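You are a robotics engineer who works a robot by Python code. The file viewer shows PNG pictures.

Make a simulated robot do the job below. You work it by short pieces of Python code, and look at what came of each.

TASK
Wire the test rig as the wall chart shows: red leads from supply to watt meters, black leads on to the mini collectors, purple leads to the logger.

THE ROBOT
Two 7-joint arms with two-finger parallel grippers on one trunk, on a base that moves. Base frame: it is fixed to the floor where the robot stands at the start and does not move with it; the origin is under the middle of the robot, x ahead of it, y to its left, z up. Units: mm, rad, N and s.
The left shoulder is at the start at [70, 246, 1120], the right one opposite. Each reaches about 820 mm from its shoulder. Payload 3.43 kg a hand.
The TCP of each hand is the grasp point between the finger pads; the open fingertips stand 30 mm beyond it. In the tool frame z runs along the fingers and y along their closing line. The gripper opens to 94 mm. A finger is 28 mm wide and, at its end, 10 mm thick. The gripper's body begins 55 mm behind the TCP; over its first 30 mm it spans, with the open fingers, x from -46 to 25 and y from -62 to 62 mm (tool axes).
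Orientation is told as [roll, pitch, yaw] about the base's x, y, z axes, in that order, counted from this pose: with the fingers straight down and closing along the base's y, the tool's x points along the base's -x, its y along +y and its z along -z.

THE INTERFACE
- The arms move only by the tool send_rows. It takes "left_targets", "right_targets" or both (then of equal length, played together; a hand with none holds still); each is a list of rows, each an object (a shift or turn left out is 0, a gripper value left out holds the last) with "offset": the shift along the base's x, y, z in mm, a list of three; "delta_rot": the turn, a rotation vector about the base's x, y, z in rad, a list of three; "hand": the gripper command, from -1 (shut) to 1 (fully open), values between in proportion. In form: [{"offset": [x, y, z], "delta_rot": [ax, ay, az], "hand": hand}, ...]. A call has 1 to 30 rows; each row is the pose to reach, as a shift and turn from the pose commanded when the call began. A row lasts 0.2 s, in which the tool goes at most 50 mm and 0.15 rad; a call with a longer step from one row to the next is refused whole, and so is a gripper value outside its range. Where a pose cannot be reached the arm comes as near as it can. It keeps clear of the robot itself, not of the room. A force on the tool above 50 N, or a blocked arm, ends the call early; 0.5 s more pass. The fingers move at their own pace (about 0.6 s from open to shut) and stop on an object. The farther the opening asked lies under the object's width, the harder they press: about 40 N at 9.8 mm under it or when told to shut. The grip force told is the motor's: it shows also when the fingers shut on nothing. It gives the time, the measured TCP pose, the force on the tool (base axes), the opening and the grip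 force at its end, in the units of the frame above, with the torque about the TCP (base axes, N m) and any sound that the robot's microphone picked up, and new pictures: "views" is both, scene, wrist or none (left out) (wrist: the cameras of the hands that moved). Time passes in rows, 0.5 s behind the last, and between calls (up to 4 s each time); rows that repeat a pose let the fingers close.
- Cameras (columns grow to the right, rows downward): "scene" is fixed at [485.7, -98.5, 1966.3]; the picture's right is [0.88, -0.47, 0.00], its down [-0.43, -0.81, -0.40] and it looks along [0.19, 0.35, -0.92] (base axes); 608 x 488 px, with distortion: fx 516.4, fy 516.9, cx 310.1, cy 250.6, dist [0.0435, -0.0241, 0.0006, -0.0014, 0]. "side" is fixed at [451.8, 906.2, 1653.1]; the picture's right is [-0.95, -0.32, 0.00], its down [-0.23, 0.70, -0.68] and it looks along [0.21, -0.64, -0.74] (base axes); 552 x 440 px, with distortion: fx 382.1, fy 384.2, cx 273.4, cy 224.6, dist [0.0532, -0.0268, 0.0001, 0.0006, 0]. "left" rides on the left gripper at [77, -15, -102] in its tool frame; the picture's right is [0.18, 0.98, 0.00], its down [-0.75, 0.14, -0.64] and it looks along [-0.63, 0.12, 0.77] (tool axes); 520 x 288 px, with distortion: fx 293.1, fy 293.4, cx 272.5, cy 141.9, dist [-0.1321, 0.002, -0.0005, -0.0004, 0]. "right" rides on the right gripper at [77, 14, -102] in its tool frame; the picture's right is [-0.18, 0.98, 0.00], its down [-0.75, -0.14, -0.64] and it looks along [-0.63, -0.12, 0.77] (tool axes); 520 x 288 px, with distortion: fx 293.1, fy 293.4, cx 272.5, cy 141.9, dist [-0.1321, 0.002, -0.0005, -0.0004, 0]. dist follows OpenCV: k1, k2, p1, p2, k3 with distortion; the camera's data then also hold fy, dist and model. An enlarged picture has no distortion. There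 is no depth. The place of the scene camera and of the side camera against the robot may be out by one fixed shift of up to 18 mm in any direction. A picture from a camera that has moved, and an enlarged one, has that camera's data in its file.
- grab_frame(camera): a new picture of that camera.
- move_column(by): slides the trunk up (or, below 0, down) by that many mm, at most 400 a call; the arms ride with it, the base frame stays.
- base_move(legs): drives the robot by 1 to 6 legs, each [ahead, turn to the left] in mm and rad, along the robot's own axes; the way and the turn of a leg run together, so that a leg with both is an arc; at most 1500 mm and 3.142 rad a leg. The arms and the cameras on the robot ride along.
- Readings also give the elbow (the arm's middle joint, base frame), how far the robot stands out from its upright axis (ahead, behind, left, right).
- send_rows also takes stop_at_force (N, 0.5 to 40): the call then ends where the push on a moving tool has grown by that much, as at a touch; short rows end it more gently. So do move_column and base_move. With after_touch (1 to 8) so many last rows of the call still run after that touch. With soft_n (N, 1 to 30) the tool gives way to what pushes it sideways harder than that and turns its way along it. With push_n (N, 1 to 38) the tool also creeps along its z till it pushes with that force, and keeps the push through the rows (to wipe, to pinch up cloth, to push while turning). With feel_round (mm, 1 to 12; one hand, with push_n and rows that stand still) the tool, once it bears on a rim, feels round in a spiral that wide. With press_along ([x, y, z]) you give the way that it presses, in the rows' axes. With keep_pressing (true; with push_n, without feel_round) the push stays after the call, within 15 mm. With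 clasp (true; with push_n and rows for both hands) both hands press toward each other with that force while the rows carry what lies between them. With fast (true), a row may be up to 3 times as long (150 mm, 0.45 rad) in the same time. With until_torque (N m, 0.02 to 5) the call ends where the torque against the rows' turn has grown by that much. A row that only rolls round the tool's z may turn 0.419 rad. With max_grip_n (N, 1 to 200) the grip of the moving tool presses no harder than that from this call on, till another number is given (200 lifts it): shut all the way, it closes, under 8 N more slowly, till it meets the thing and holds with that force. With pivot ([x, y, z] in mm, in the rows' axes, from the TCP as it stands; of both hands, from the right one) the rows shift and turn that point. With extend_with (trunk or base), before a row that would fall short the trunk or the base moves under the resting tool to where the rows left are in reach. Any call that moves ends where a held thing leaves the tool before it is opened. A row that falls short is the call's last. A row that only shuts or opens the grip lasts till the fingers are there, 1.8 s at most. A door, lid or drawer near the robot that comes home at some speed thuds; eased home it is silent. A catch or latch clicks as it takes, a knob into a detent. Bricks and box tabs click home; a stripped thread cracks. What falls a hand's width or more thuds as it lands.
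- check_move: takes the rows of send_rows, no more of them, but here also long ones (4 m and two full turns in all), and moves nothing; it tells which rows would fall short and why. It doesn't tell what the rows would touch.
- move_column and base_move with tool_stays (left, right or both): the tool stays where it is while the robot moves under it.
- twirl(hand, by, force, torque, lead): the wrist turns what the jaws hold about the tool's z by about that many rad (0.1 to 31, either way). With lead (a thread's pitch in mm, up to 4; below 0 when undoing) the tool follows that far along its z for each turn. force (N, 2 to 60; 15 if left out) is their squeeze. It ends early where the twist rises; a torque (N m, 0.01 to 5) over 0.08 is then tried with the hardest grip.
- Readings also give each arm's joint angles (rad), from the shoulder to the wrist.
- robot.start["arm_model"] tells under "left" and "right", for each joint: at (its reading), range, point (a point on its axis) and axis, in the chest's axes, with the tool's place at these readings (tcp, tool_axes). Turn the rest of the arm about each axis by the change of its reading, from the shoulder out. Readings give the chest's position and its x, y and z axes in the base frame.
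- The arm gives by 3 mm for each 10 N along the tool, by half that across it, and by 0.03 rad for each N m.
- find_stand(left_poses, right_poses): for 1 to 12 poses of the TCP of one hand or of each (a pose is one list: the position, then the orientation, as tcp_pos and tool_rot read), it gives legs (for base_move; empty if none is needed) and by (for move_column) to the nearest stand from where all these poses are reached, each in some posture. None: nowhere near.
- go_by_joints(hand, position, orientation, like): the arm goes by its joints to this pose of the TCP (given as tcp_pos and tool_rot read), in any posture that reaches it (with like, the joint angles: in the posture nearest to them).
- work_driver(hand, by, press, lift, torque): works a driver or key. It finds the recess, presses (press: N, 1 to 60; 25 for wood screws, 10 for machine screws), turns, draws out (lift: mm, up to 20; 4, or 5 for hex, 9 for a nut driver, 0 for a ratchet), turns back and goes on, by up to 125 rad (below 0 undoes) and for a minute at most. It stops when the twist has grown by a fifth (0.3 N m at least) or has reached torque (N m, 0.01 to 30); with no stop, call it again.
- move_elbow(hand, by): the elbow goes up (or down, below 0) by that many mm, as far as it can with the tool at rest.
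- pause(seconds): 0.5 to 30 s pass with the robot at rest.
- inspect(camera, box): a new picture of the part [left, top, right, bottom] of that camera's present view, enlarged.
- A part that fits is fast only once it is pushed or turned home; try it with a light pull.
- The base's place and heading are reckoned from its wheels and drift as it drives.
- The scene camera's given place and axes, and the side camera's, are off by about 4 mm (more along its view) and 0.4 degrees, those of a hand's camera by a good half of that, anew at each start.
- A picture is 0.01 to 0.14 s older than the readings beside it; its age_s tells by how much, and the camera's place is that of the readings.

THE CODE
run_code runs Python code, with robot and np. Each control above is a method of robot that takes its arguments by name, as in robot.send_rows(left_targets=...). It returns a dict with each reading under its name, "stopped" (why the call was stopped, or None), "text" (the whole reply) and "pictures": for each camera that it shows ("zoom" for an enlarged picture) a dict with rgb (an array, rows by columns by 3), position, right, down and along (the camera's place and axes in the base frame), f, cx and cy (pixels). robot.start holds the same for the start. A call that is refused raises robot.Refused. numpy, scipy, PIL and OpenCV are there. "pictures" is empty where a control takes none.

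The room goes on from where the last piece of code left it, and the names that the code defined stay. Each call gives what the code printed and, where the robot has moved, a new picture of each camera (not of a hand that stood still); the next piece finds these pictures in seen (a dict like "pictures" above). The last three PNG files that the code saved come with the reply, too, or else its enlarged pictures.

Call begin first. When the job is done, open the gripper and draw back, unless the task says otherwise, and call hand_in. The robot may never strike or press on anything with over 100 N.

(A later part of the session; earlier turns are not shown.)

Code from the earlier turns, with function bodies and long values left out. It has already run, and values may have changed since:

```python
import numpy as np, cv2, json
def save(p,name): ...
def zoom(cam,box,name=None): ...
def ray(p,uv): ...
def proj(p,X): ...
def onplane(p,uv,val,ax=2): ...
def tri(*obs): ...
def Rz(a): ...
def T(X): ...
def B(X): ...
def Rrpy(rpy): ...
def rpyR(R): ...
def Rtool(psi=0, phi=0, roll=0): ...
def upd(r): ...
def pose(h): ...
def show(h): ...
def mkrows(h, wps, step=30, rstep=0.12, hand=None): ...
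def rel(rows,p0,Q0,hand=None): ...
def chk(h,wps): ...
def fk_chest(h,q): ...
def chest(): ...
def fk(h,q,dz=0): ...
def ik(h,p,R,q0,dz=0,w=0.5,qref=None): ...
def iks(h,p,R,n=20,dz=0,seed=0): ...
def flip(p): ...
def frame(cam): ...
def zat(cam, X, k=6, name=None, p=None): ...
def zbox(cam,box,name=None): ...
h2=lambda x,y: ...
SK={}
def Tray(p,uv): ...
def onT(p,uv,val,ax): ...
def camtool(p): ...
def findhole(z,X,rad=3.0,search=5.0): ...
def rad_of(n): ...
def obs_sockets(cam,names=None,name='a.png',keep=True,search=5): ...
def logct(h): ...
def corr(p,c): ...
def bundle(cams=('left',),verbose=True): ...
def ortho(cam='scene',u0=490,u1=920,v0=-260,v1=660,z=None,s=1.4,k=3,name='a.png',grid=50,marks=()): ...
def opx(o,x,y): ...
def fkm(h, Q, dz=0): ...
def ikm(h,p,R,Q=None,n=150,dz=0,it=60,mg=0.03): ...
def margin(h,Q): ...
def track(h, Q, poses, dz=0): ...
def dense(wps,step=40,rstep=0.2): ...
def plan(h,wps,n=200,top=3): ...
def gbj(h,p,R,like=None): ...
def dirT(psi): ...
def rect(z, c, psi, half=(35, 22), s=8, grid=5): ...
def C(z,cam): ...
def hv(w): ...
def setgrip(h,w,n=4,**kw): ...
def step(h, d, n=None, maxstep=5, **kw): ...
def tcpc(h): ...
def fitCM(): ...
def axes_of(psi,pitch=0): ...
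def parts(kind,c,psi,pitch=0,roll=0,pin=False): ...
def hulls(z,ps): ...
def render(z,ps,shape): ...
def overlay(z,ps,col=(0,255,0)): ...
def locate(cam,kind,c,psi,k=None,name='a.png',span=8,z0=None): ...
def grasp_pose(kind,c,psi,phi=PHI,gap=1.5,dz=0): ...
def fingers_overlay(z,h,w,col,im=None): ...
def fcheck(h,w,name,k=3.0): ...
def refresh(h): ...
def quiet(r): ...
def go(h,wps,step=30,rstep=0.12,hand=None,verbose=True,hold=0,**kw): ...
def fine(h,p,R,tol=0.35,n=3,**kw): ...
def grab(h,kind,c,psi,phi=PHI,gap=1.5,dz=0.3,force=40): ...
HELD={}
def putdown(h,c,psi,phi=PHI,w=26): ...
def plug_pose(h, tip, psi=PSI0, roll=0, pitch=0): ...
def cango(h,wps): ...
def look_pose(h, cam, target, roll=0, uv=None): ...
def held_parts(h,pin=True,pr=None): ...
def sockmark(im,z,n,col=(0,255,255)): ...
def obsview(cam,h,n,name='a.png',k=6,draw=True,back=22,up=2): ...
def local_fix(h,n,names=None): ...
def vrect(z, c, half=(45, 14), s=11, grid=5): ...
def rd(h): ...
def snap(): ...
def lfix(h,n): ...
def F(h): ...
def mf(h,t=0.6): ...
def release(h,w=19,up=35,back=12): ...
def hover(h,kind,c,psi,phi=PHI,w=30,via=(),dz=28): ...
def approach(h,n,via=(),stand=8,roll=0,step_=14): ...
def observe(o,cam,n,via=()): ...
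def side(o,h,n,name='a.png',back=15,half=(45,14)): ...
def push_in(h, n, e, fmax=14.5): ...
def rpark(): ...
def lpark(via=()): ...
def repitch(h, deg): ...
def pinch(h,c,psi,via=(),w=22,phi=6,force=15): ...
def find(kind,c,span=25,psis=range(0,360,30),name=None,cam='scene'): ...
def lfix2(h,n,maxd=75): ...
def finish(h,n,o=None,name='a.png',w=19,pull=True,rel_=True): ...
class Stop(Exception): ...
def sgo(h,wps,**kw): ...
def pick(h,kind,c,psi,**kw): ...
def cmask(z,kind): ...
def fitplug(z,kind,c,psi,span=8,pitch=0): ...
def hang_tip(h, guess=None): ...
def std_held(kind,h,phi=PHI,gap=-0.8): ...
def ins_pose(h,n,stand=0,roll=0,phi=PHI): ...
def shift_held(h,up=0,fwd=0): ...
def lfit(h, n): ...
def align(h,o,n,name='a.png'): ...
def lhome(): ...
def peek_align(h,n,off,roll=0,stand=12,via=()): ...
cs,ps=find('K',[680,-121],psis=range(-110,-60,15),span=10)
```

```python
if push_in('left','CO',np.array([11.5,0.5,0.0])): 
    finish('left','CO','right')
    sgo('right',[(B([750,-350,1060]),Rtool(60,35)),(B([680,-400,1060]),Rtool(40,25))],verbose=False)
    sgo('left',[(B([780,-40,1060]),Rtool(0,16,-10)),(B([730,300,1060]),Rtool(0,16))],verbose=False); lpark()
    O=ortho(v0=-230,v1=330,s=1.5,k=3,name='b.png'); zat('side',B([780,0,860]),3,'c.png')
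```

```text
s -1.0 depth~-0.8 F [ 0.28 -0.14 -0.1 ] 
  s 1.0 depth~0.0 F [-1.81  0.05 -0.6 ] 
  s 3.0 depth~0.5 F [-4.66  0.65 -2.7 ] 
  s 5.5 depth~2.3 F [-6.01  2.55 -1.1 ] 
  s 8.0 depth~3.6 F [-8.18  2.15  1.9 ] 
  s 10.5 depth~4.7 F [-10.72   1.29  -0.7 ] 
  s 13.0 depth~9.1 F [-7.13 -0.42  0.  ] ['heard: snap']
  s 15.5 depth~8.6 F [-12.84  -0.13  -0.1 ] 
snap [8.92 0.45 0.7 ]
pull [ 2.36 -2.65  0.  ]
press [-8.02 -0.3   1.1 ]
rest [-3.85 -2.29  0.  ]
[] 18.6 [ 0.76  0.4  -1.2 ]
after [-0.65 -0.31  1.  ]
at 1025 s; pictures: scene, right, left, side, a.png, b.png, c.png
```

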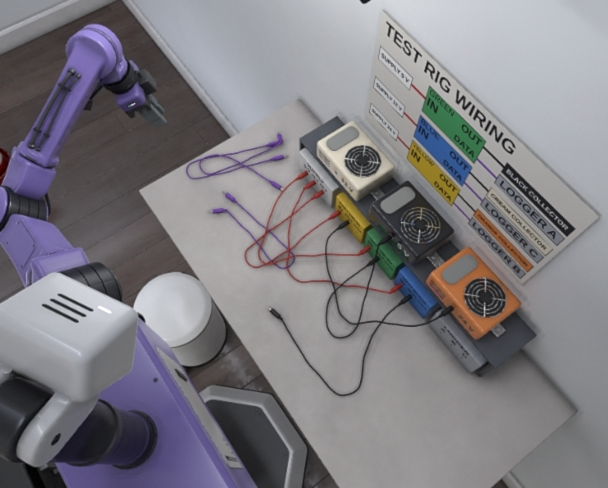

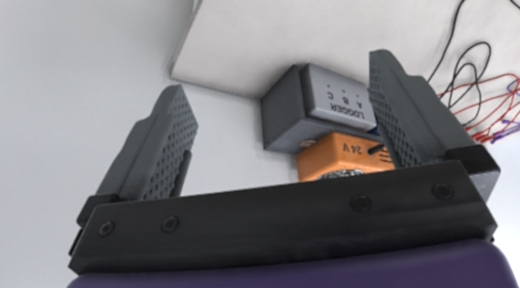

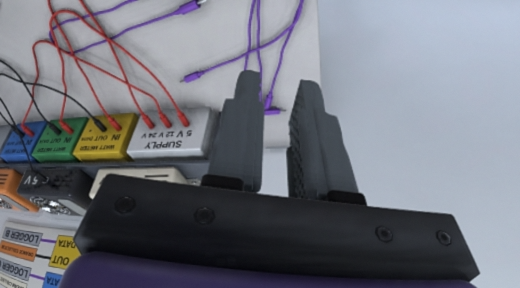

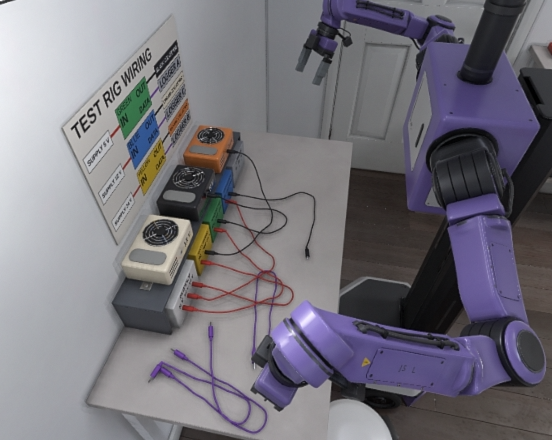

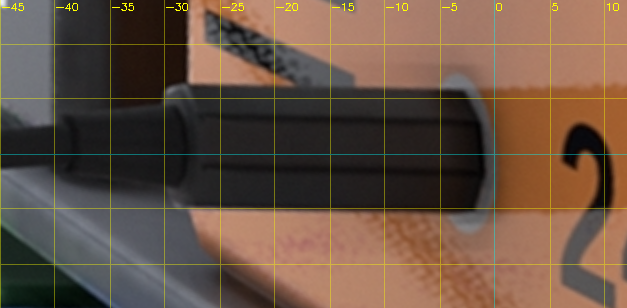

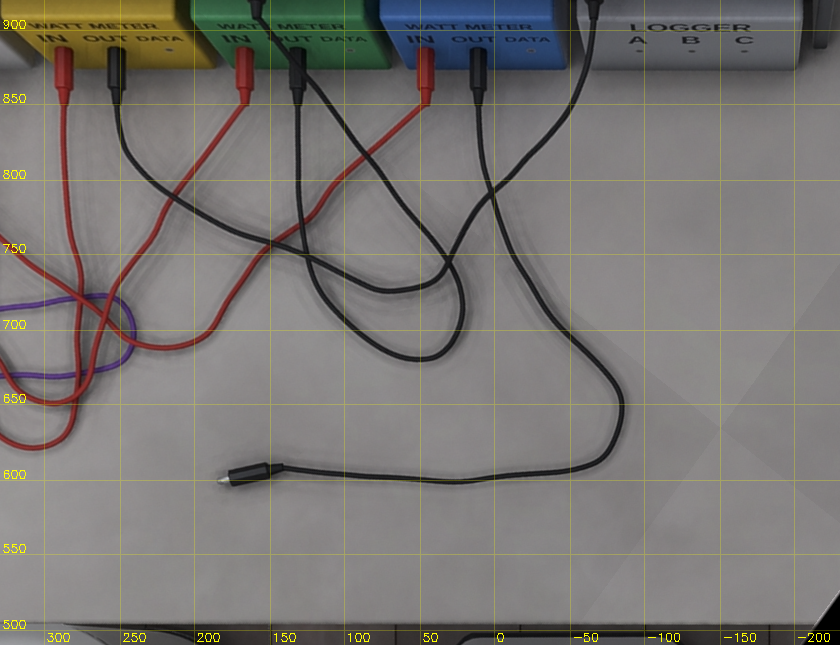

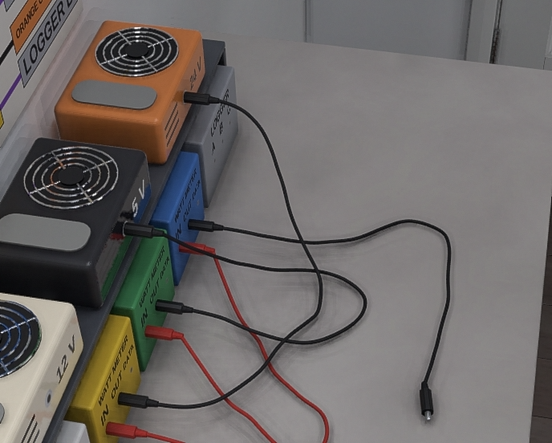

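```python
cs,ps=find('K',[604,163],psis=range(80,130,15),span=10)
p,R=grasp_pose('K',cs,ps,gap=-1)
for ro in (0,-12):
    q=plan('left',[(p+[0,0,220],R),(p,R),(B([630,200,930]),Rtool(80,16)),(B([740,290,990]),Rtool(20,16,ro)),plug_pose('left',SK['CC']+[-22,42,-8],roll=ro) if 'left' in HELD else ins_pose('left','CC',40,ro),ins_pose('left','CC',-8,ro)],top=3)
```

```text
found [603.27 162.54 806.5 ] 102.0 0.982
0.14 [ 2.23  0.66  1.11  2.24  1.39  1.86 -0.55] -> [ 2.05  0.76  0.74  1.47  1.55  1.05 -2.87]
0.13 [ 2.18  0.68  1.15  2.24  1.34  1.9  -0.56] -> [ 2.02  0.77  0.77  1.47  1.52  1.08 -2.87]
0.13 [ 2.16  0.69  1.17  2.24  1.32  1.92 -0.57] -> [ 2.01  0.78  0.8   1.47  1.49  1.09 -2.87]
0.02 [ 2.9   0.05  0.54  2.24 -0.15 -1.13  2.93] -> [ 2.1   0.77  0.61  1.43 -0.7  -0.9   0.54]
0.0 [ 2.88  0.08  0.55  2.24 -0.18 -1.14  2.97] -> [ 2.09  0.78  0.62  1.43 -0.7  -0.91  0.54]
0.0 [ 2.88  0.08  0.55  2.24 -0.18 -1.14  2.97] -> [ 2.09  0.78  0.62  1.43 -0.7  -0.91  0.54]
at 1025 s; pictures: 1972_zoom.png
```

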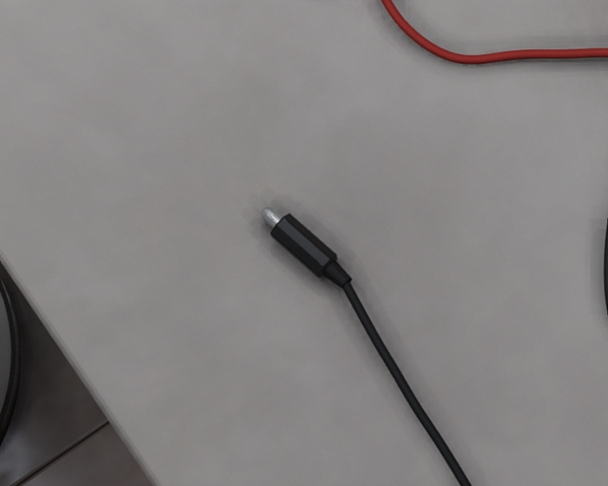

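```python
for ro in (10,18):
    q=plan('left',[(p+[0,0,220],R),(p,R),(B([630,200,930]),Rtool(80,16)),(B([740,290,990]),Rtool(20,16,ro)),ins_pose('left','CC',40,ro),ins_pose('left','CC',-8,ro)],top=2)
    pp,RR=ins_pose('left','CC',30,ro); Q,ok,P=ikm('left',pp+B([0,42,0]),RR,n=200); Q=Q[ok]; Q=Q[Q[:,5]>0]; print(Q[np.argmax(Q[:,6])])
```

```text
0.24 [ 2.68  0.34  0.71  2.24  1.94  1.36 -0.6 ] -> [ 2.2   0.46  0.4   1.49  1.75  0.9  -2.76]
0.24 [ 2.67  0.36  0.72  2.24  1.92  1.38 -0.59] -> [ 2.2   0.47  0.41  1.49  1.74  0.91 -2.76]
[0.9  0.92 2.32 1.66 0.26 1.97 2.97]
0.24 [ 2.68  0.34  0.71  2.24  1.94  1.36 -0.6 ] -> [ 2.2   0.35  0.36  1.49  1.68  0.95 -2.67]
0.24 [ 2.67  0.36  0.72  2.24  1.92  1.38 -0.59] -> [ 2.2   0.36  0.37  1.49  1.66  0.95 -2.67]
[0.97 0.9  2.2  1.67 0.12 2.05 2.97]
at 1025 s; pictures: none, as the robot has not moved
```

```python
sgo('left',[(B([680,330,1080]),Rtool(30,16))],verbose=False)
gbj('left',p+[0,0,230],R,like=[2.2,0.66,1.11,2.24,1.39,1.86,-0.55])
hover('left','K',cs,ps,w=28)
pr,Rr=ins_pose('left','CC',30,14)
print(cango('left',[(p,R),(B([630,200,930]),Rtool(80,16)),(B([740,290,990]),Rtool(20,16,14)),(pr+B([0,42,0]),Rr),(pr,Rr),ins_pose('left','CC',-8,14)]))
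pick('left','K',cs,ps,gap=-1,name='b.png'); step('left',[0,0,20],n=4)
sgo('left',[(B([630,200,930]),Rtool(80,16)),(B([700,280,980]),Rtool(35,16,8)),(B([770,330,985]),Rtool(5,16,14))],step=10)
peek_align('left','CC',np.array([-22,42,6.]),roll=14)
zat('side',B([780,150,860]),2.5,'a.png')
```

```text
left uvz [ 604.93  153.95 1064.1 ] rpy [ -0.06 -15.87 101.99] F [-0.51 -0.03  0.5 ] M [-0.01  0.01 -0.03] w 18.6 gf 0.2 q [ 2.27  0.66  1.11  2.23  1.42  1.87 -0.58] stop None
left uvz [603.81 152.21 863.84] rpy [  0.04 -16.1  101.84] F [-0.69  0.1  -0.4 ] M [-0.02 -0.01  0.  ] w 27.6 gf 0.1 q [ 1.8   0.51  0.89  2.13  1.06  1.5  -0.23] stop None
True
left plug [604.6  163.66 806.5 ] 102.3 fill 0.977
touch -0.56
left uvz [608.95 155.93 834.26] rpy [  0.33 -15.79 102.34] F [0.32 0.16 1.  ] M [0.01 0.02 0.01] w 9.8 gf 40.5 q [ 1.73  0.5   0.86  2.07  1.03  1.45 -0.22] stop None
left uvz [770.64 329.44 984.45] rpy [ 14.41 -15.85   1.54] F [ 0.45  0.34 -0.2 ] M [-0.02  0.    0.02] w 9.8 gf 40.0 q [ 2.4   0.83  0.49  1.99  1.17  1.25 -2.45] stop None
CC ok [5.39 6.76] 0.034 2.95
seen offset [ 0.   -1.45 -0.81]
now [-12.24   1.75   0.23]
at 1054 s; pictures: scene, left, side, b.png, c.png, a.png
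```

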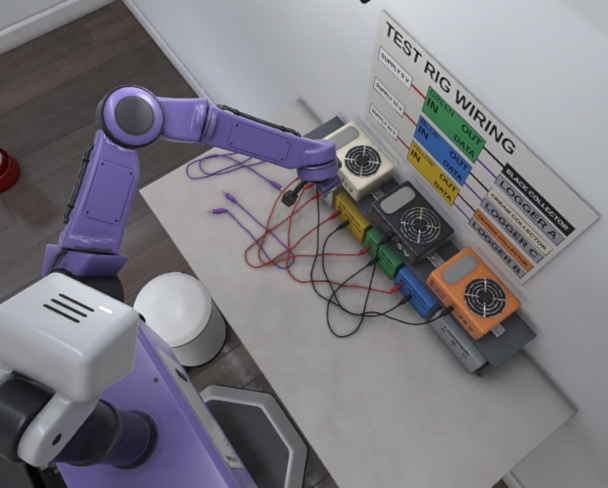

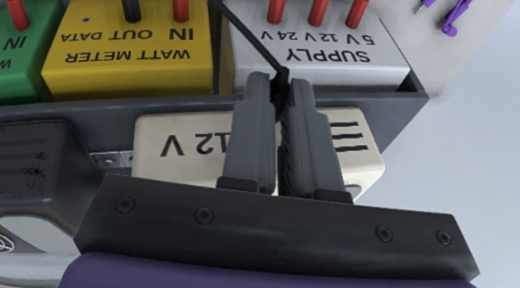

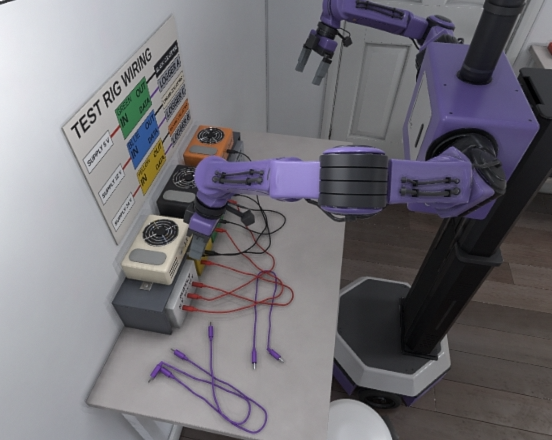

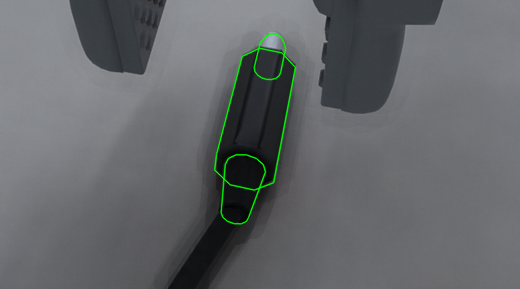

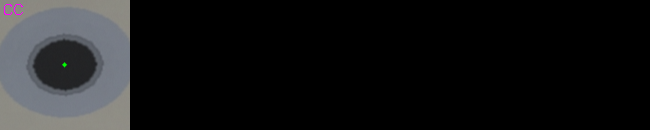

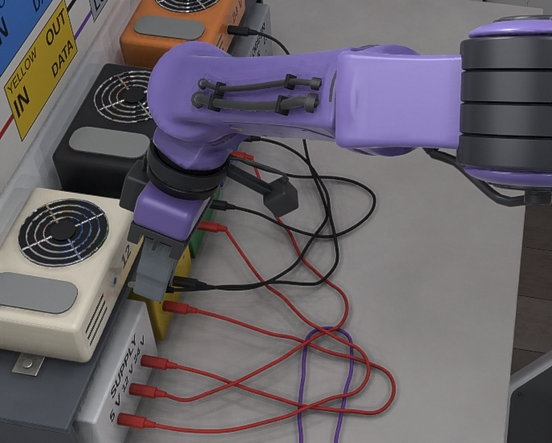

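```python
observe('right',[745,-20,1025],'CC',via=[(B([720,-150,1080]),Rtool(65,35))])
side('right','left','CC'); print(rd('left')-SK['CC'])
```

```text
right uvz [ 792.02   98.13 1002.46] rpy [  1.71 -42.35  73.53] F [0.03 0.2  0.6 ] M [0.02 0.01 0.01] w 93.3 gf 0.0 q [ 1.8   0.34  1.16  1.58 -0.96 -0.61 -0.14] stop None
[-11.89   0.24  -0.62]
at 1059 s; pictures: scene, right, side, a.png
```

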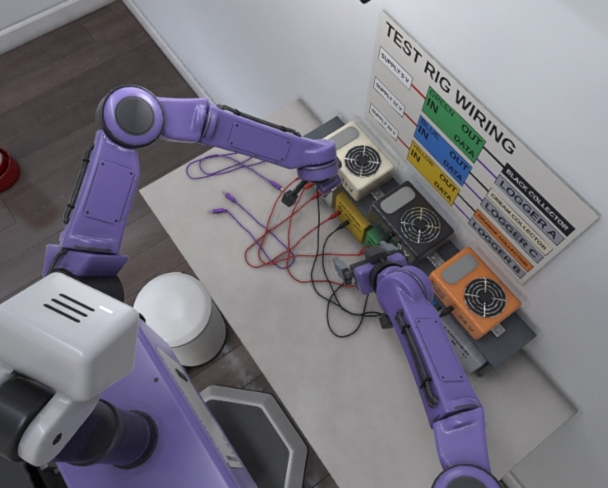

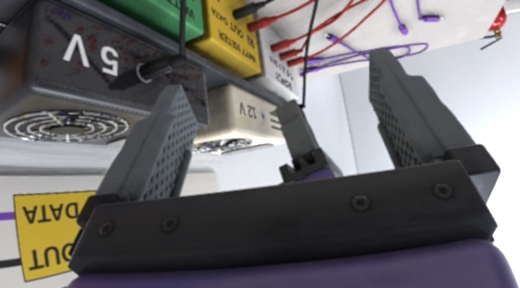

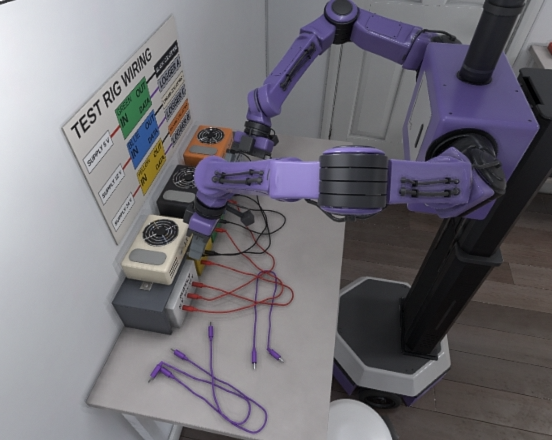

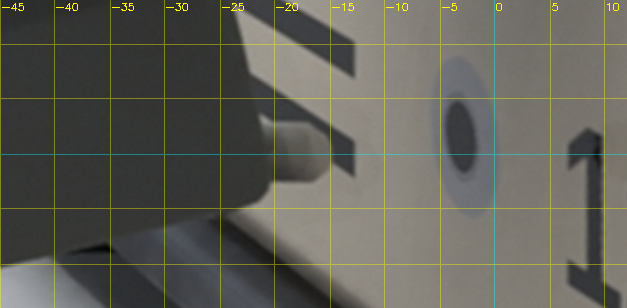

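```python
if push_in('left','CC',np.array([11.8,-0.7,1.3])): 
    finish('left','CC','right')
    z=zat('right',B(SK['CK']+[-12,0,0]),4,'c.png')
    sgo('right',[(B([750,0,1080]),Rtool(65,35)),(B([680,-400,1060]),Rtool(40,25))],verbose=False)
    sgo('left',[(B([770,330,1060]),Rtool(5,16,10))],verbose=False); lhome(); lpark()
    O=ortho(v0=-200,v1=660,s=1.35,k=3,name='b.png')
```

```text
s -1.0 depth~-1.0 F [ 0.06  0.4  -0.3 ] 
  s 1.0 depth~0.2 F [-1.43  0.6   0.9 ] 
  s 3.0 depth~1.6 F [-2.51  0.85  0.5 ] 
  s 5.5 depth~2.7 F [-5.22  1.63  0.  ] 
  s 8.0 depth~4.3 F [-6.94  1.67  2.2 ] 
  s 10.5 depth~5.5 F [-9.2   0.67  1.3 ] 
  s 13.0 depth~8.5 F [-8.3   0.55  0.2 ] ['heard: snap']
  s 15.5 depth~8.9 F [-12.29  -0.51   0.6 ] 
snap [ 9.58  0.4  -0.98]
pull [ 3.02 -0.82  1.4 ]
press [-8.01  1.21 -0.1 ]
rest [-4.44 -0.7  -0.4 ]
[] 18.7 [-3.31  0.16  0.4 ]
after [0.11 0.79 0.7 ]
left uvz [ 729.74  399.82 1060.5 ] rpy [ -0.11 -15.93   0.06] F [ 0.24  0.27 -0.7 ] M [-0.01 -0.05  0.  ] w 18.6 gf 0.1 q [ 2.06  1.5   1.24  2.04 -1.08 -1.74  1.08] stop None
at 1093 s; pictures: scene, right, left, side, a.png, c.png, b.png
```

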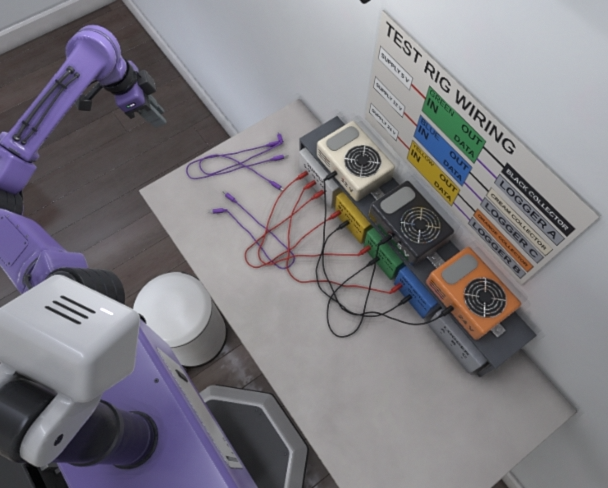

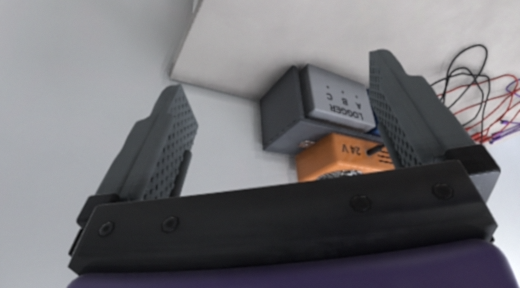

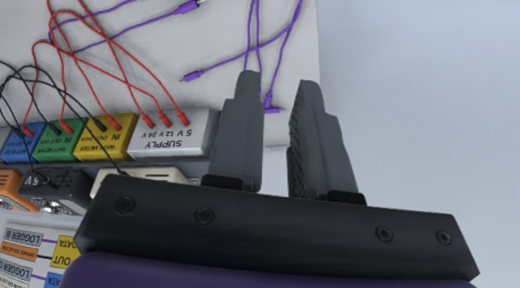

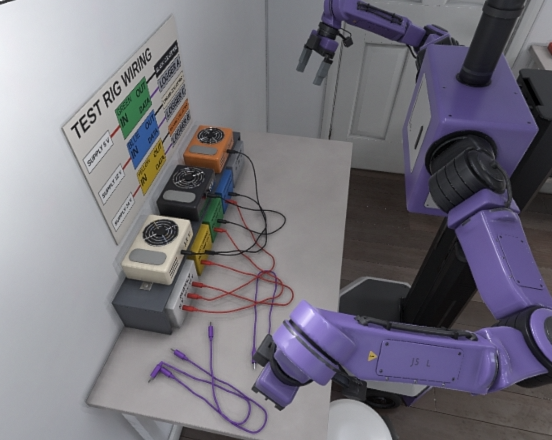

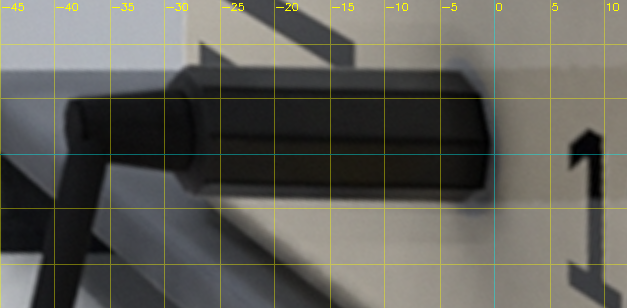

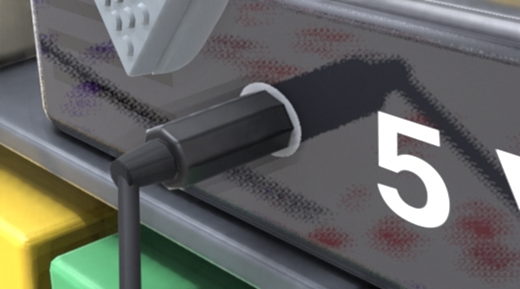

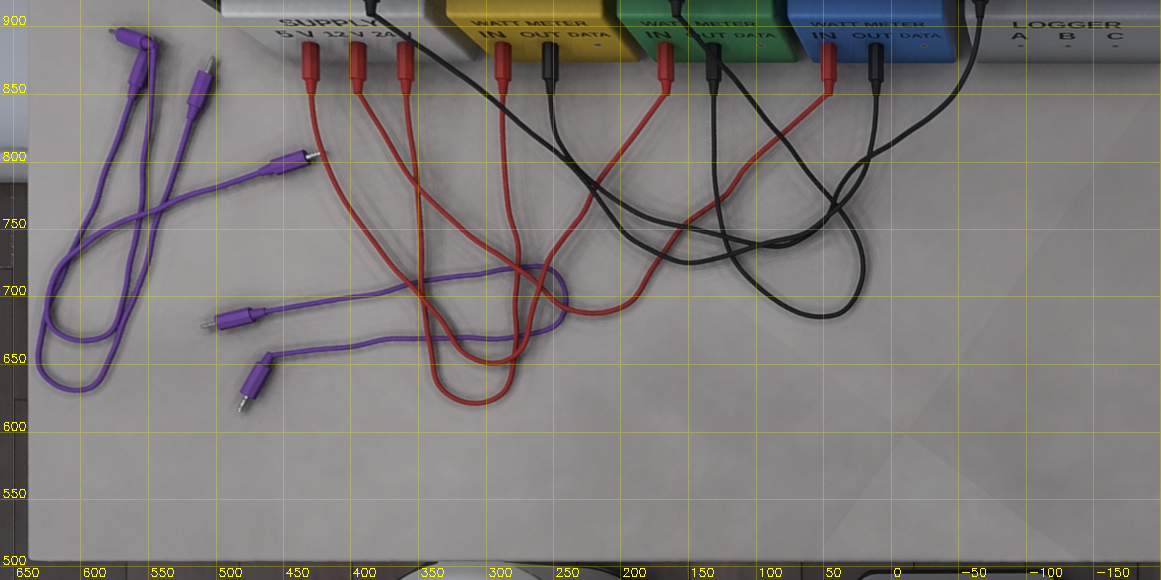

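```python
PP=18
cs,ps=locate('scene','P',[800,443],-76,name=None)
hover('left','P',cs,ps,phi=PP,via=[(B([740,480,1020]),Rtool(-60,16))],w=24)
pick('left','P',cs,ps,gap=0,phi=PP,name='b.png'); step('left',[0,0,20],n=4)
sgo('left',[(B([770,490,920]),Rtool(-76,18)),(B([740,540,1050]),Rtool(-70,25)),(B([760,560,1200]),Rtool(-60,40))],step=12)
zat('scene',B([780,560,830]),3.5,'a.png')
```

```text
scene plug [798.79 444.63 806.5 ] -71.8 fill 0.951
left uvz [796.34 457.41 861.53] rpy [  0.1  -17.81 -71.67] F [ 0.09 -0.82  0.5 ] M [ 0.   -0.05  0.02] w 24.0 gf 0.1 q [ 1.67  1.15  0.99  1.3  -0.72 -1.19 -0.99] stop None
left plug [800.46 447.27 806.5 ] -72.1 fill 0.96
touch -1.13
left uvz [796.16 456.21 834.21] rpy [  0.17 -17.84 -72.09] F [-0.24 -0.27 -1.6 ] M [ 0.01 -0.01  0.  ] w 10.2 gf 40.4 q [ 1.6   1.11  0.98  1.24 -0.7  -1.12 -1.07] stop None
left uvz [ 760.1   560.96 1199.07] rpy [ -0.4  -40.32 -59.88] F [-1.05 -0.26  0.5 ] M [-0.02 -0.01 -0.01] w 10.2 gf 40.2 q [ 2.28  1.33  1.16  1.02 -0.16 -2.12 -0.5 ] stop None
at 1111 s; pictures: scene, left, side, b.png, a.png
```

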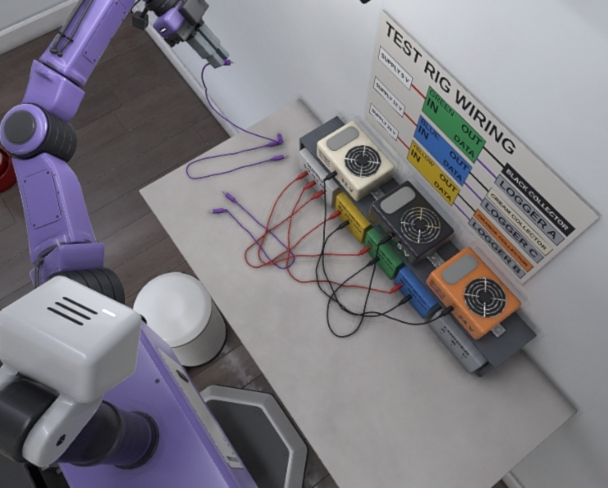

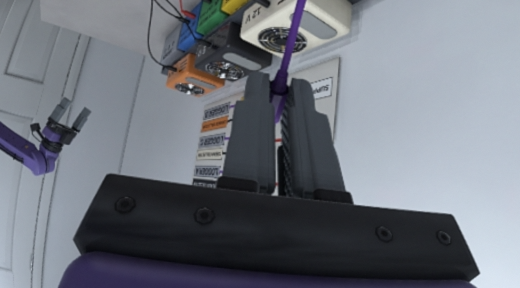

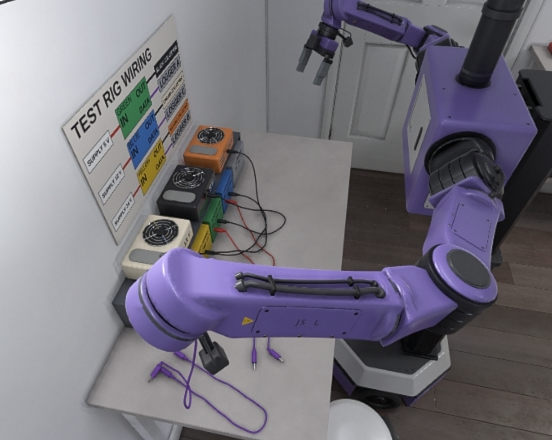

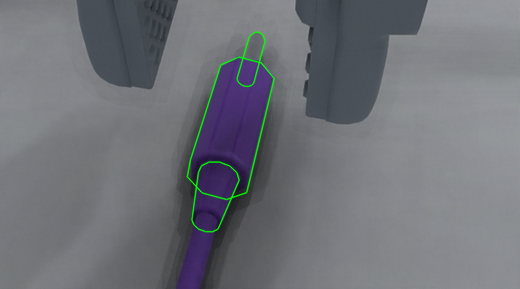

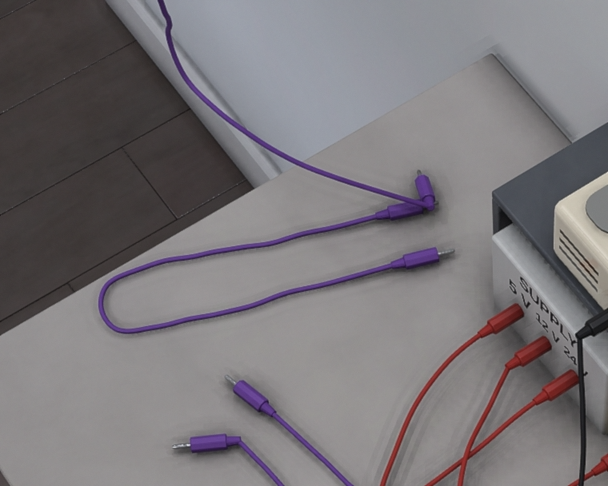

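```python
sgo('left',[(B([810,540,1330]),Rtool(-50,50)),(B([800,520,1420]),Rtool(-50,55))],step=10,verbose=False)
zat('scene',B([820,540,870]),3.5,'b.png')
LAY=[(B([775,-205,1360]),Rtool(-60,55))]
LAY2=[(B([760,-185,1328]),Rtool(-60,55)),(B([720,-140,1310]),Rtool(-60,53)),(B([675,-80,1290]),Rtool(-60,50)),(B([650,-10,1240]),Rtool(-55,42))]
CARRY=[(B([690,450,1430]),Rtool(-55,55)),(B([670,150,1430]),Rtool(-60,55)),(B([690,-140,1420]),Rtool(-60,55))]
print(cango('left',CARRY+LAY+LAY2))
sgo('left',CARRY+LAY,step=14); upd(robot.pause(seconds=4))
zat('side',B([760,-170,860]),3.5,'a.png')
```

```text
left hand would fall short: row 5 (row 5: the arm is stretched; short by 12.0 mm and 0.017 rad; the last pose is in reach with the trunk moved by 50.0 mm; with extend_with the robot looks for a place from which the rows are in reach) [array([ 776.73,  553.97, 1242.71]), array([ 793.37,  546.99, 1286.36]), array([ 810.,  540., 1330.]), array([ 805.,  530., 1375.]), array([ 800.,  520., 1420.])]
Traceback (most recent call last):
  File "code109", line 2, in <module>
    sgo('left',[(B([810,540,1330]),Rtool(-50,50)),(B([800,520,1420]),Rtool(-50,55))],step=10,verbose=False)
    ~~~^^^^^^^^^^^^^^^^^^^^^^^^^^^^^^^^^^^^^^^^^^^^^^^^^^^^^^^^^^^^^^^^^^^^^^^^^^^^^^^^^^^^^^^^^^^^^^^^^^^^
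  File "code69", line 5, in sgo
    if not cango(h,wps): raise Stop('path not in reach')
                         ^^^^^^^^^^^^^^^^^^^^^^^^^^^^^^^
Stop: path not in reach
at 1111 s; pictures: scene, side
```

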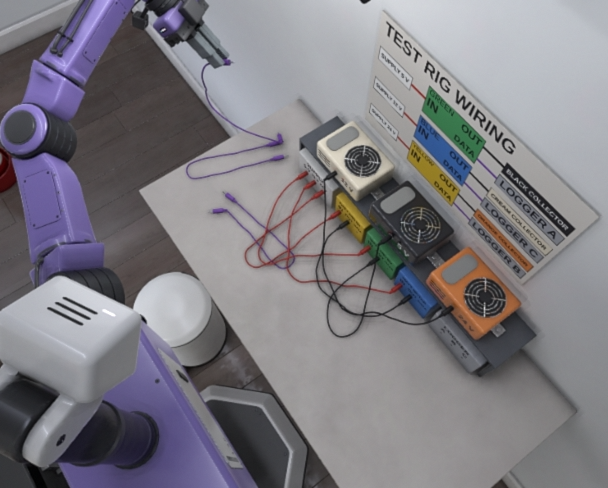

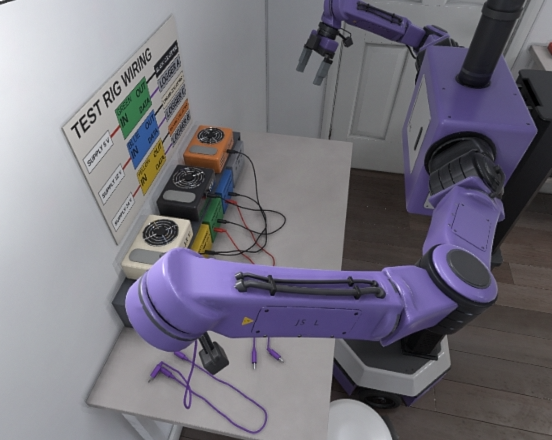

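```python
sgo('left',[(B([810,540,1330]),Rtool(-25,52)),(B([790,510,1420]),Rtool(-15,56))],step=10,verbose=False)
zat('scene',B([820,540,870]),3.5,'b.png')
LAY=[(B([775,-205,1360]),Rtool(-60,55))]
LAY2=[(B([760,-185,1328]),Rtool(-60,55)),(B([720,-140,1310]),Rtool(-60,53)),(B([675,-80,1290]),Rtool(-60,50)),(B([650,-10,1240]),Rtool(-55,42))]
CARRY=[(B([700,430,1430]),Rtool(-35,55)),(B([670,150,1430]),Rtool(-60,55)),(B([690,-140,1420]),Rtool(-60,55))]
if cango('left',CARRY+LAY+LAY2):
    sgo('left',CARRY+LAY,step=14); upd(robot.pause(seconds=4))
zat('side',B([760,-170,860]),3.5,'a.png')
```

```text
left uvz [ 776.32 -205.45 1360.  ] rpy [  0.54 -54.79 -60.56] F [ 0.78 -0.21 -0.6 ] M [-0.03 -0.04  0.  ] w 10.2 gf 40.3 q [ 2.33 -0.05  1.42  1.06 -0.67 -0.96  0.37] stop None
at 1138 s; pictures: scene, left, side, b.png, a.png
```

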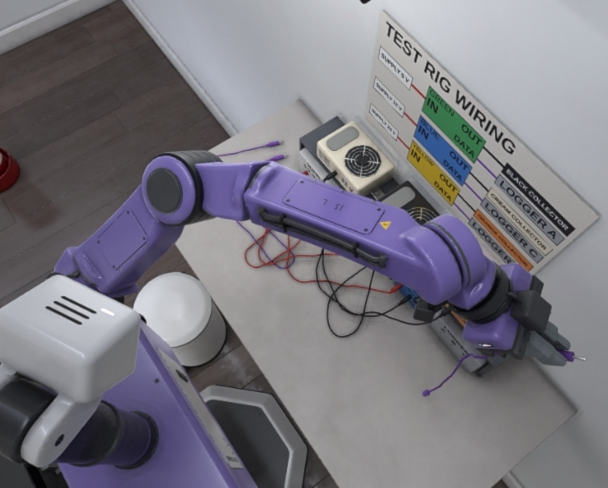

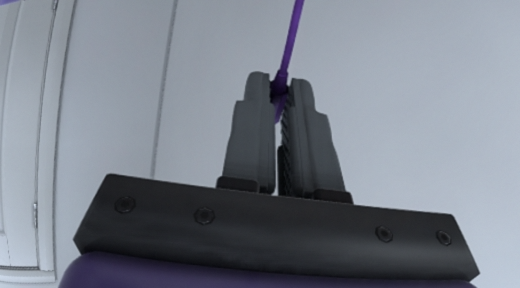

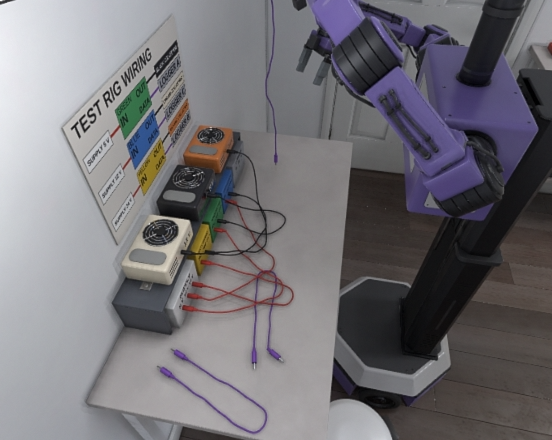

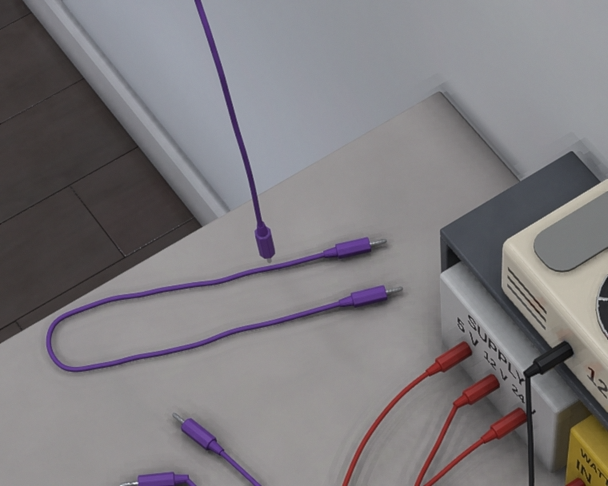

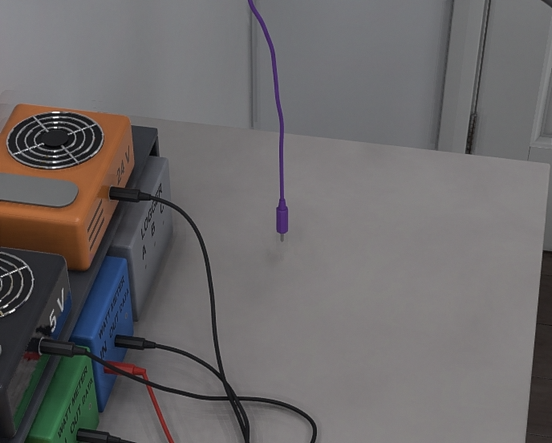

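```python
sgo('left',LAY2,step=7,verbose=False)
p,R=plug_pose('left',SK['GD']+[-125,8,12],roll=20)
sgo('left',[(B([680,50,1100]),Rtool(-30,22,8)),(B([700,80,960]),Rtool(-5,18,18)),(p,R)],step=12)
observe('right',[745,-330,900],'GD')
zat('right',B([810,80,860]),3.5,'a.png'); zat('scene',B([720,-100,810]),3,'b.png')
```

```text
left uvz [710.48  86.62 880.59] rpy [ 20.89 -17.07  -6.81] F [ 0.27  0.47 -0.5 ] M [-0.03 -0.01 -0.01] w 9.9 gf 40.3 q [ 2.21 -0.2   0.57  1.88 -1.13 -0.93  1.89] stop None
right uvz [ 777.89 -205.52  889.48] rpy [  1.03 -47.85  80.41] F [ 0.76  0.4  -0.2 ] M [-0.01  0.02  0.01] w 93.3 gf 0.2 q [ 1.77  1.    0.82  1.62 -0.17 -0.81 -1.43] stop None
at 1158 s; pictures: scene, right, left, side, a.png, b.png
```

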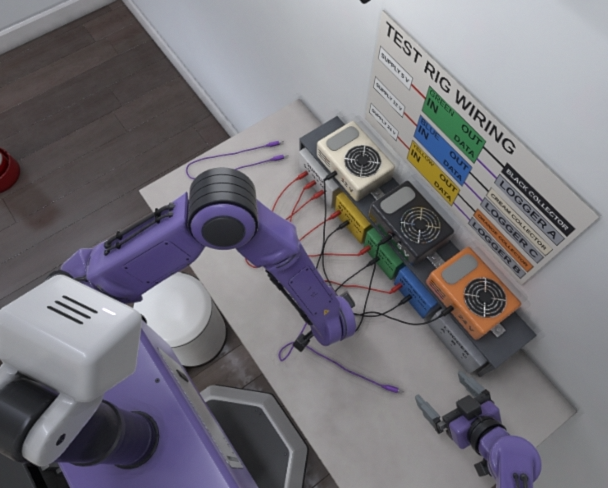

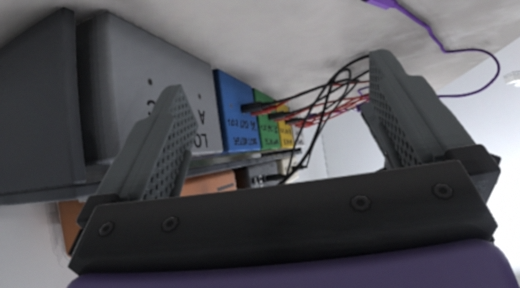

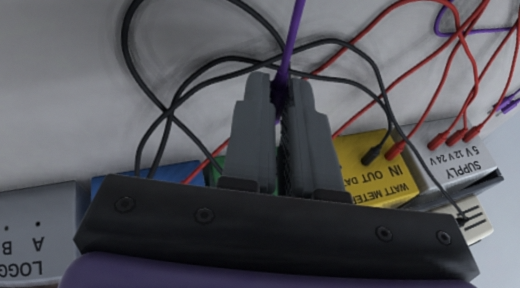

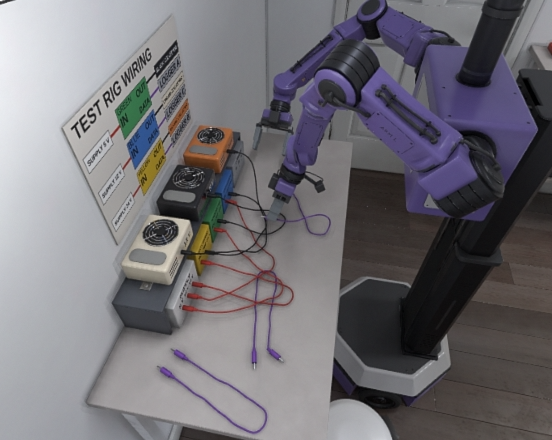

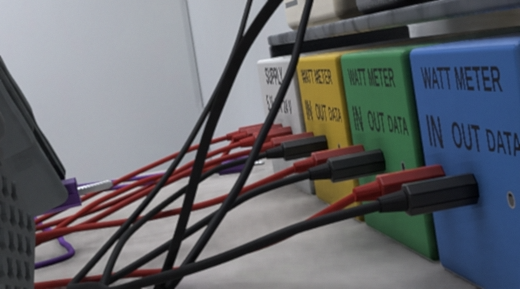

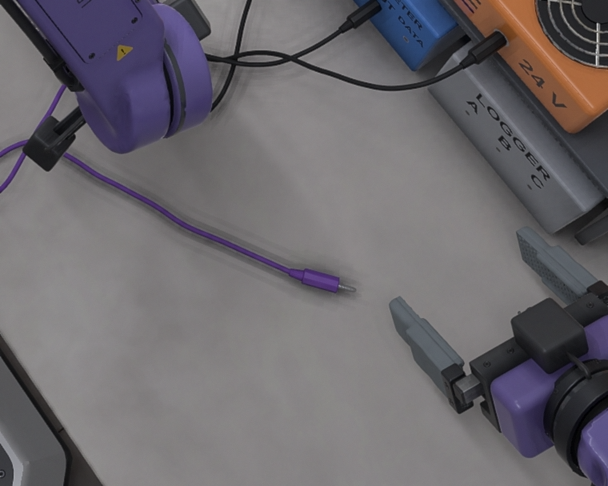

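```python
zr=C(zat('right',B([810,80,860]),3.5),'right'); cs_=T(O['cam']['position'])
def cable3d(z,pix,opts):
    opts=np.array(opts,float); out=[]
    for uv in pix:
        o,d=Tray(z,uv); ts=np.arange(150,750,0.5); X=o+ts[:,None]*d
        G=cs_[:2]+(X[:,:2]-cs_[:2])*((cs_[2]-805)/(cs_[2]-X[:,2]))[:,None]
        dense_=np.concatenate([np.linspace(a,b,40) for a,b in zip(opts[:-1],opts[1:])])
        dd=np.linalg.norm(G[:,None]-dense_[None],axis=2).min(1); i=np.argmin(dd); out.append(X[i]); print(X[i],round(dd[i],1))
print('CK'); cable3d(zr,[(305,10),(290,70),(265,130),(240,180),(215,225),(190,265)],[(910,158),(875,128),(850,108),(800,70),(765,45),(740,25)])
print('KC'); cable3d(zr,[(270,5),(235,65),(213,120),(195,180),(178,235),(168,280)],[(910,-64),(870,-57),(845,-42),(820,-10),(800,18),(770,42)])
print('KA'); cable3d(zr,[(248,5),(225,75),(190,145),(150,195),(110,240),(80,275)],[(910,385),(870,325),(835,280),(800,235),(760,185),(745,140)])
```

```text
CK
[843.89 106.78 913.68] 0.4
[830.69  94.8  888.72] 0.2
[813.86  81.87 866.15] 0.3
[798.82  69.6  849.18] 0.4
[785.27  59.43 835.1 ] 0.1
[772.9   50.69 823.58] 0.4
KC
[800.57 -40.49 912.08] 0.3
[790.83 -19.9  896.1 ] 0.3
[783.81  -0.48 879.2 ] 0.3
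[776.55  16.03 858.93] 0.1
[768.94  29.93 839.15] 0.4
[763.52  38.71 822.29] 2.0
KA
[853.73 312.79 928.21] 0.3
[826.56 271.34 886.87] 0.2
[795.99 230.6  852.53] 0.3
[768.95 196.63 833.59] 0.3
[745.86 150.03 822.34] 0.2
[730.7  137.2  811.56] 12.9
at 1158 s; pictures: 2160_zoom.png
```

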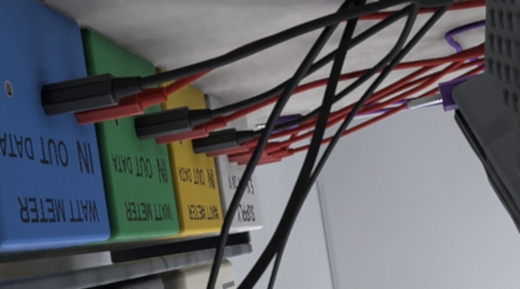

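```python
r=upd(robot.move_elbow(hand='left',by=-70))
wp=[plug_pose('left',SK['GD']+o,roll=20) for o in([-85,7,3],[-45,5,0],[-12,0,0])]
sgo('left',wp,step=5,stop_at_force=4)
sgo('right',[look_pose('right',np.array([750,-250,945.]),SK['GD']+[-25,0,0])],step=15,verbose=False)
e=align('left','right','GD'); zat('right',B([840,85,870]),3.5,'b.png'); zat('side',B([830,90,870]),5,'c.png')
```

```text
left uvz [821.27  79.57 866.87] rpy [ 20.84 -17.08  -6.68] F [ 0.67 -0.29  0.  ] M [0.   0.02 0.02] w 9.9 gf 40.2 q [ 1.75  0.1   0.89  1.4  -1.3  -1.41  1.71] stop None
[('YD', [1.7, -0.5]), ('GI', [1.5, -1.1]), ('BI', [-0.5, -1.0])]
to go [13.07  0.04 -1.07]
at 1167 s; pictures: scene, right, left, side, a.png, b.png, c.png
```

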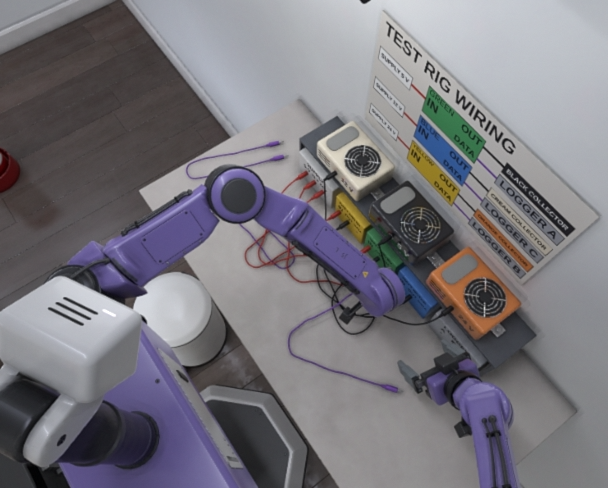

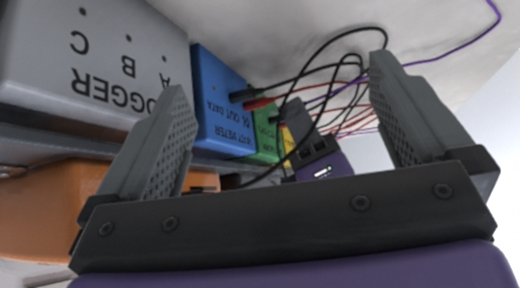

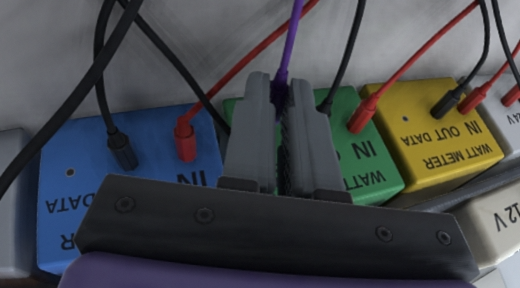

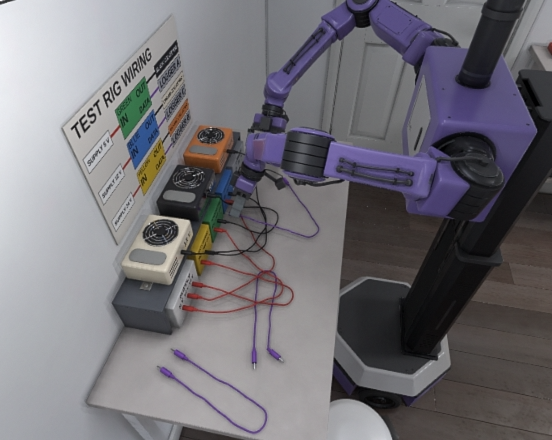

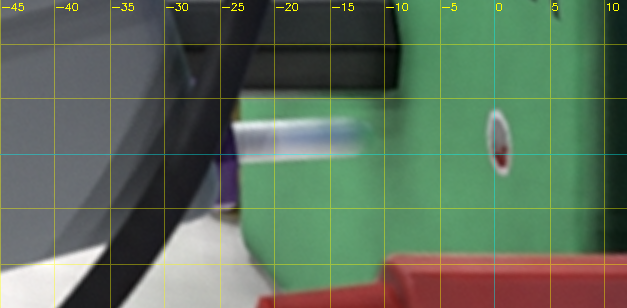

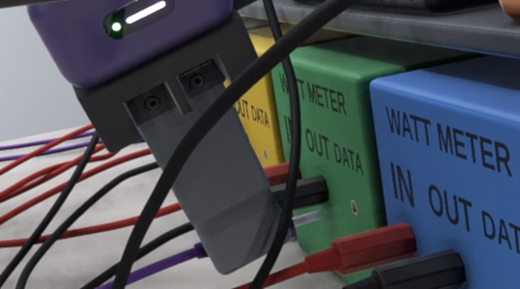

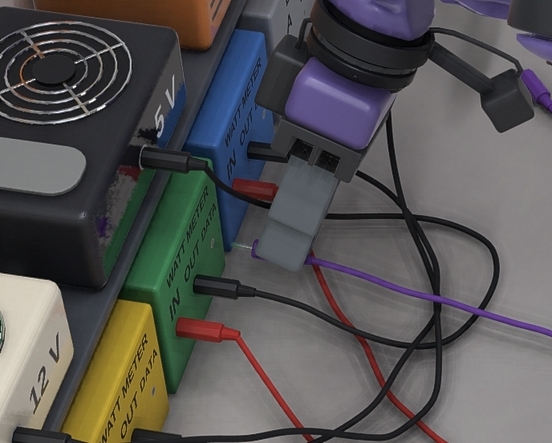

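```python
repitch('left',-3); step('left',[4,0,-0.6],n=2)
e=align('left','right','GD')
```

```text
[('YD', [-0.4, -0.5]), ('GI', [-0.2, -1.0]), ('BI', [-1.1, -1.0])]
to go [ 7.77 -0.39  0.55]
at 1168 s; pictures: scene, left, side, a.png
```

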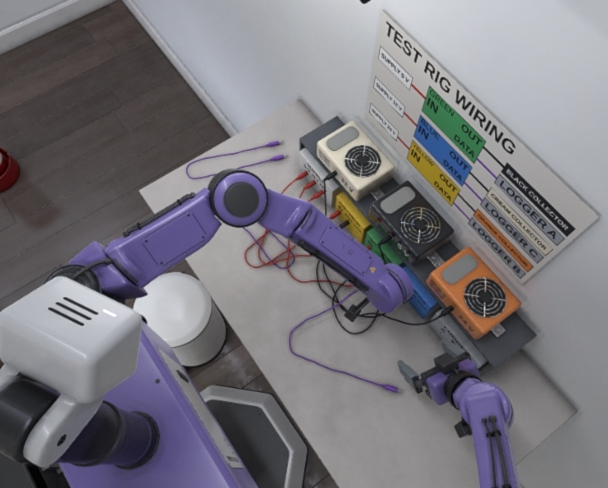

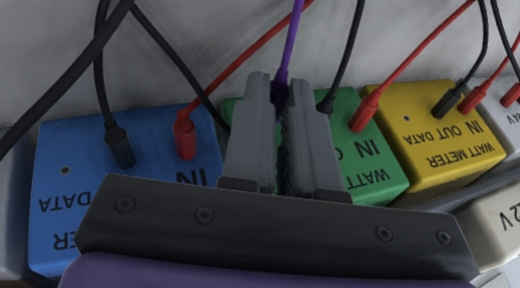

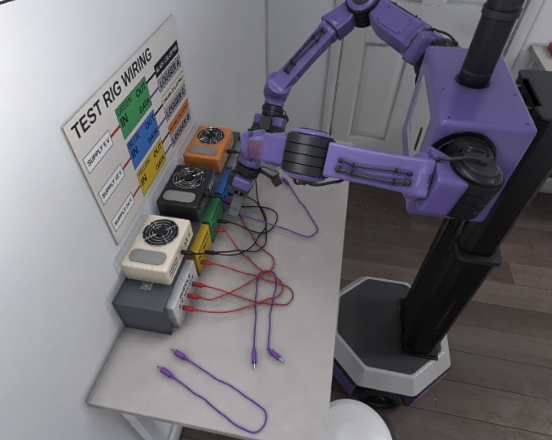

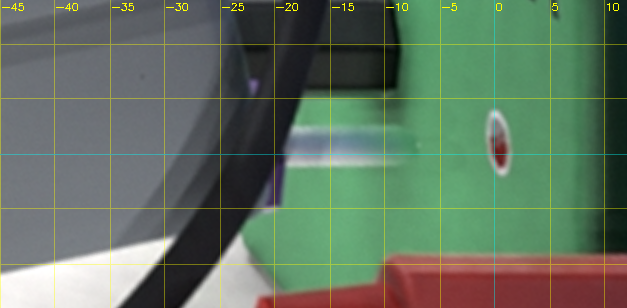

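```python
okp=push_in('left','GD',np.array([7.3,-0.2,0.3]))
side('right','left','GD'); zat('right',B([850,85,870]),4,'b.png'); zat('side',B([850,100,890]),6,'c.png')
```

```text
s -1.0 depth~-1.2 F [-0.41 -0.75  1.3 ] 
  s 1.0 depth~0.7 F [-0.61 -0.72  0.4 ] 
  s 3.0 depth~2.2 F [-1.45  2.62 -0.9 ] 
  s 5.5 depth~3.6 F [-3.49  0.28 -0.3 ] 
  s 8.0 depth~6.5 F [-2.83  0.7  -2.2 ] 
  s 10.5 depth~7.4 F [-5.71  1.8  -0.9 ] 
  s 13.0 depth~8.1 F [-9.15  0.97  0.4 ] 
  s 15.5 depth~9.7 F [-10.75   1.09   0.4 ] 
  s 18.0 depth~13.4 F [-8.53  0.38  0.2 ] ['heard: snap']
  s 20.5 depth~12.7 F [-14.37   3.41  -0.4 ] 
snap [13.81 -0.06 -1.2 ]
at 1181 s; pictures: scene, left, side, a.png, b.png, c.png
```

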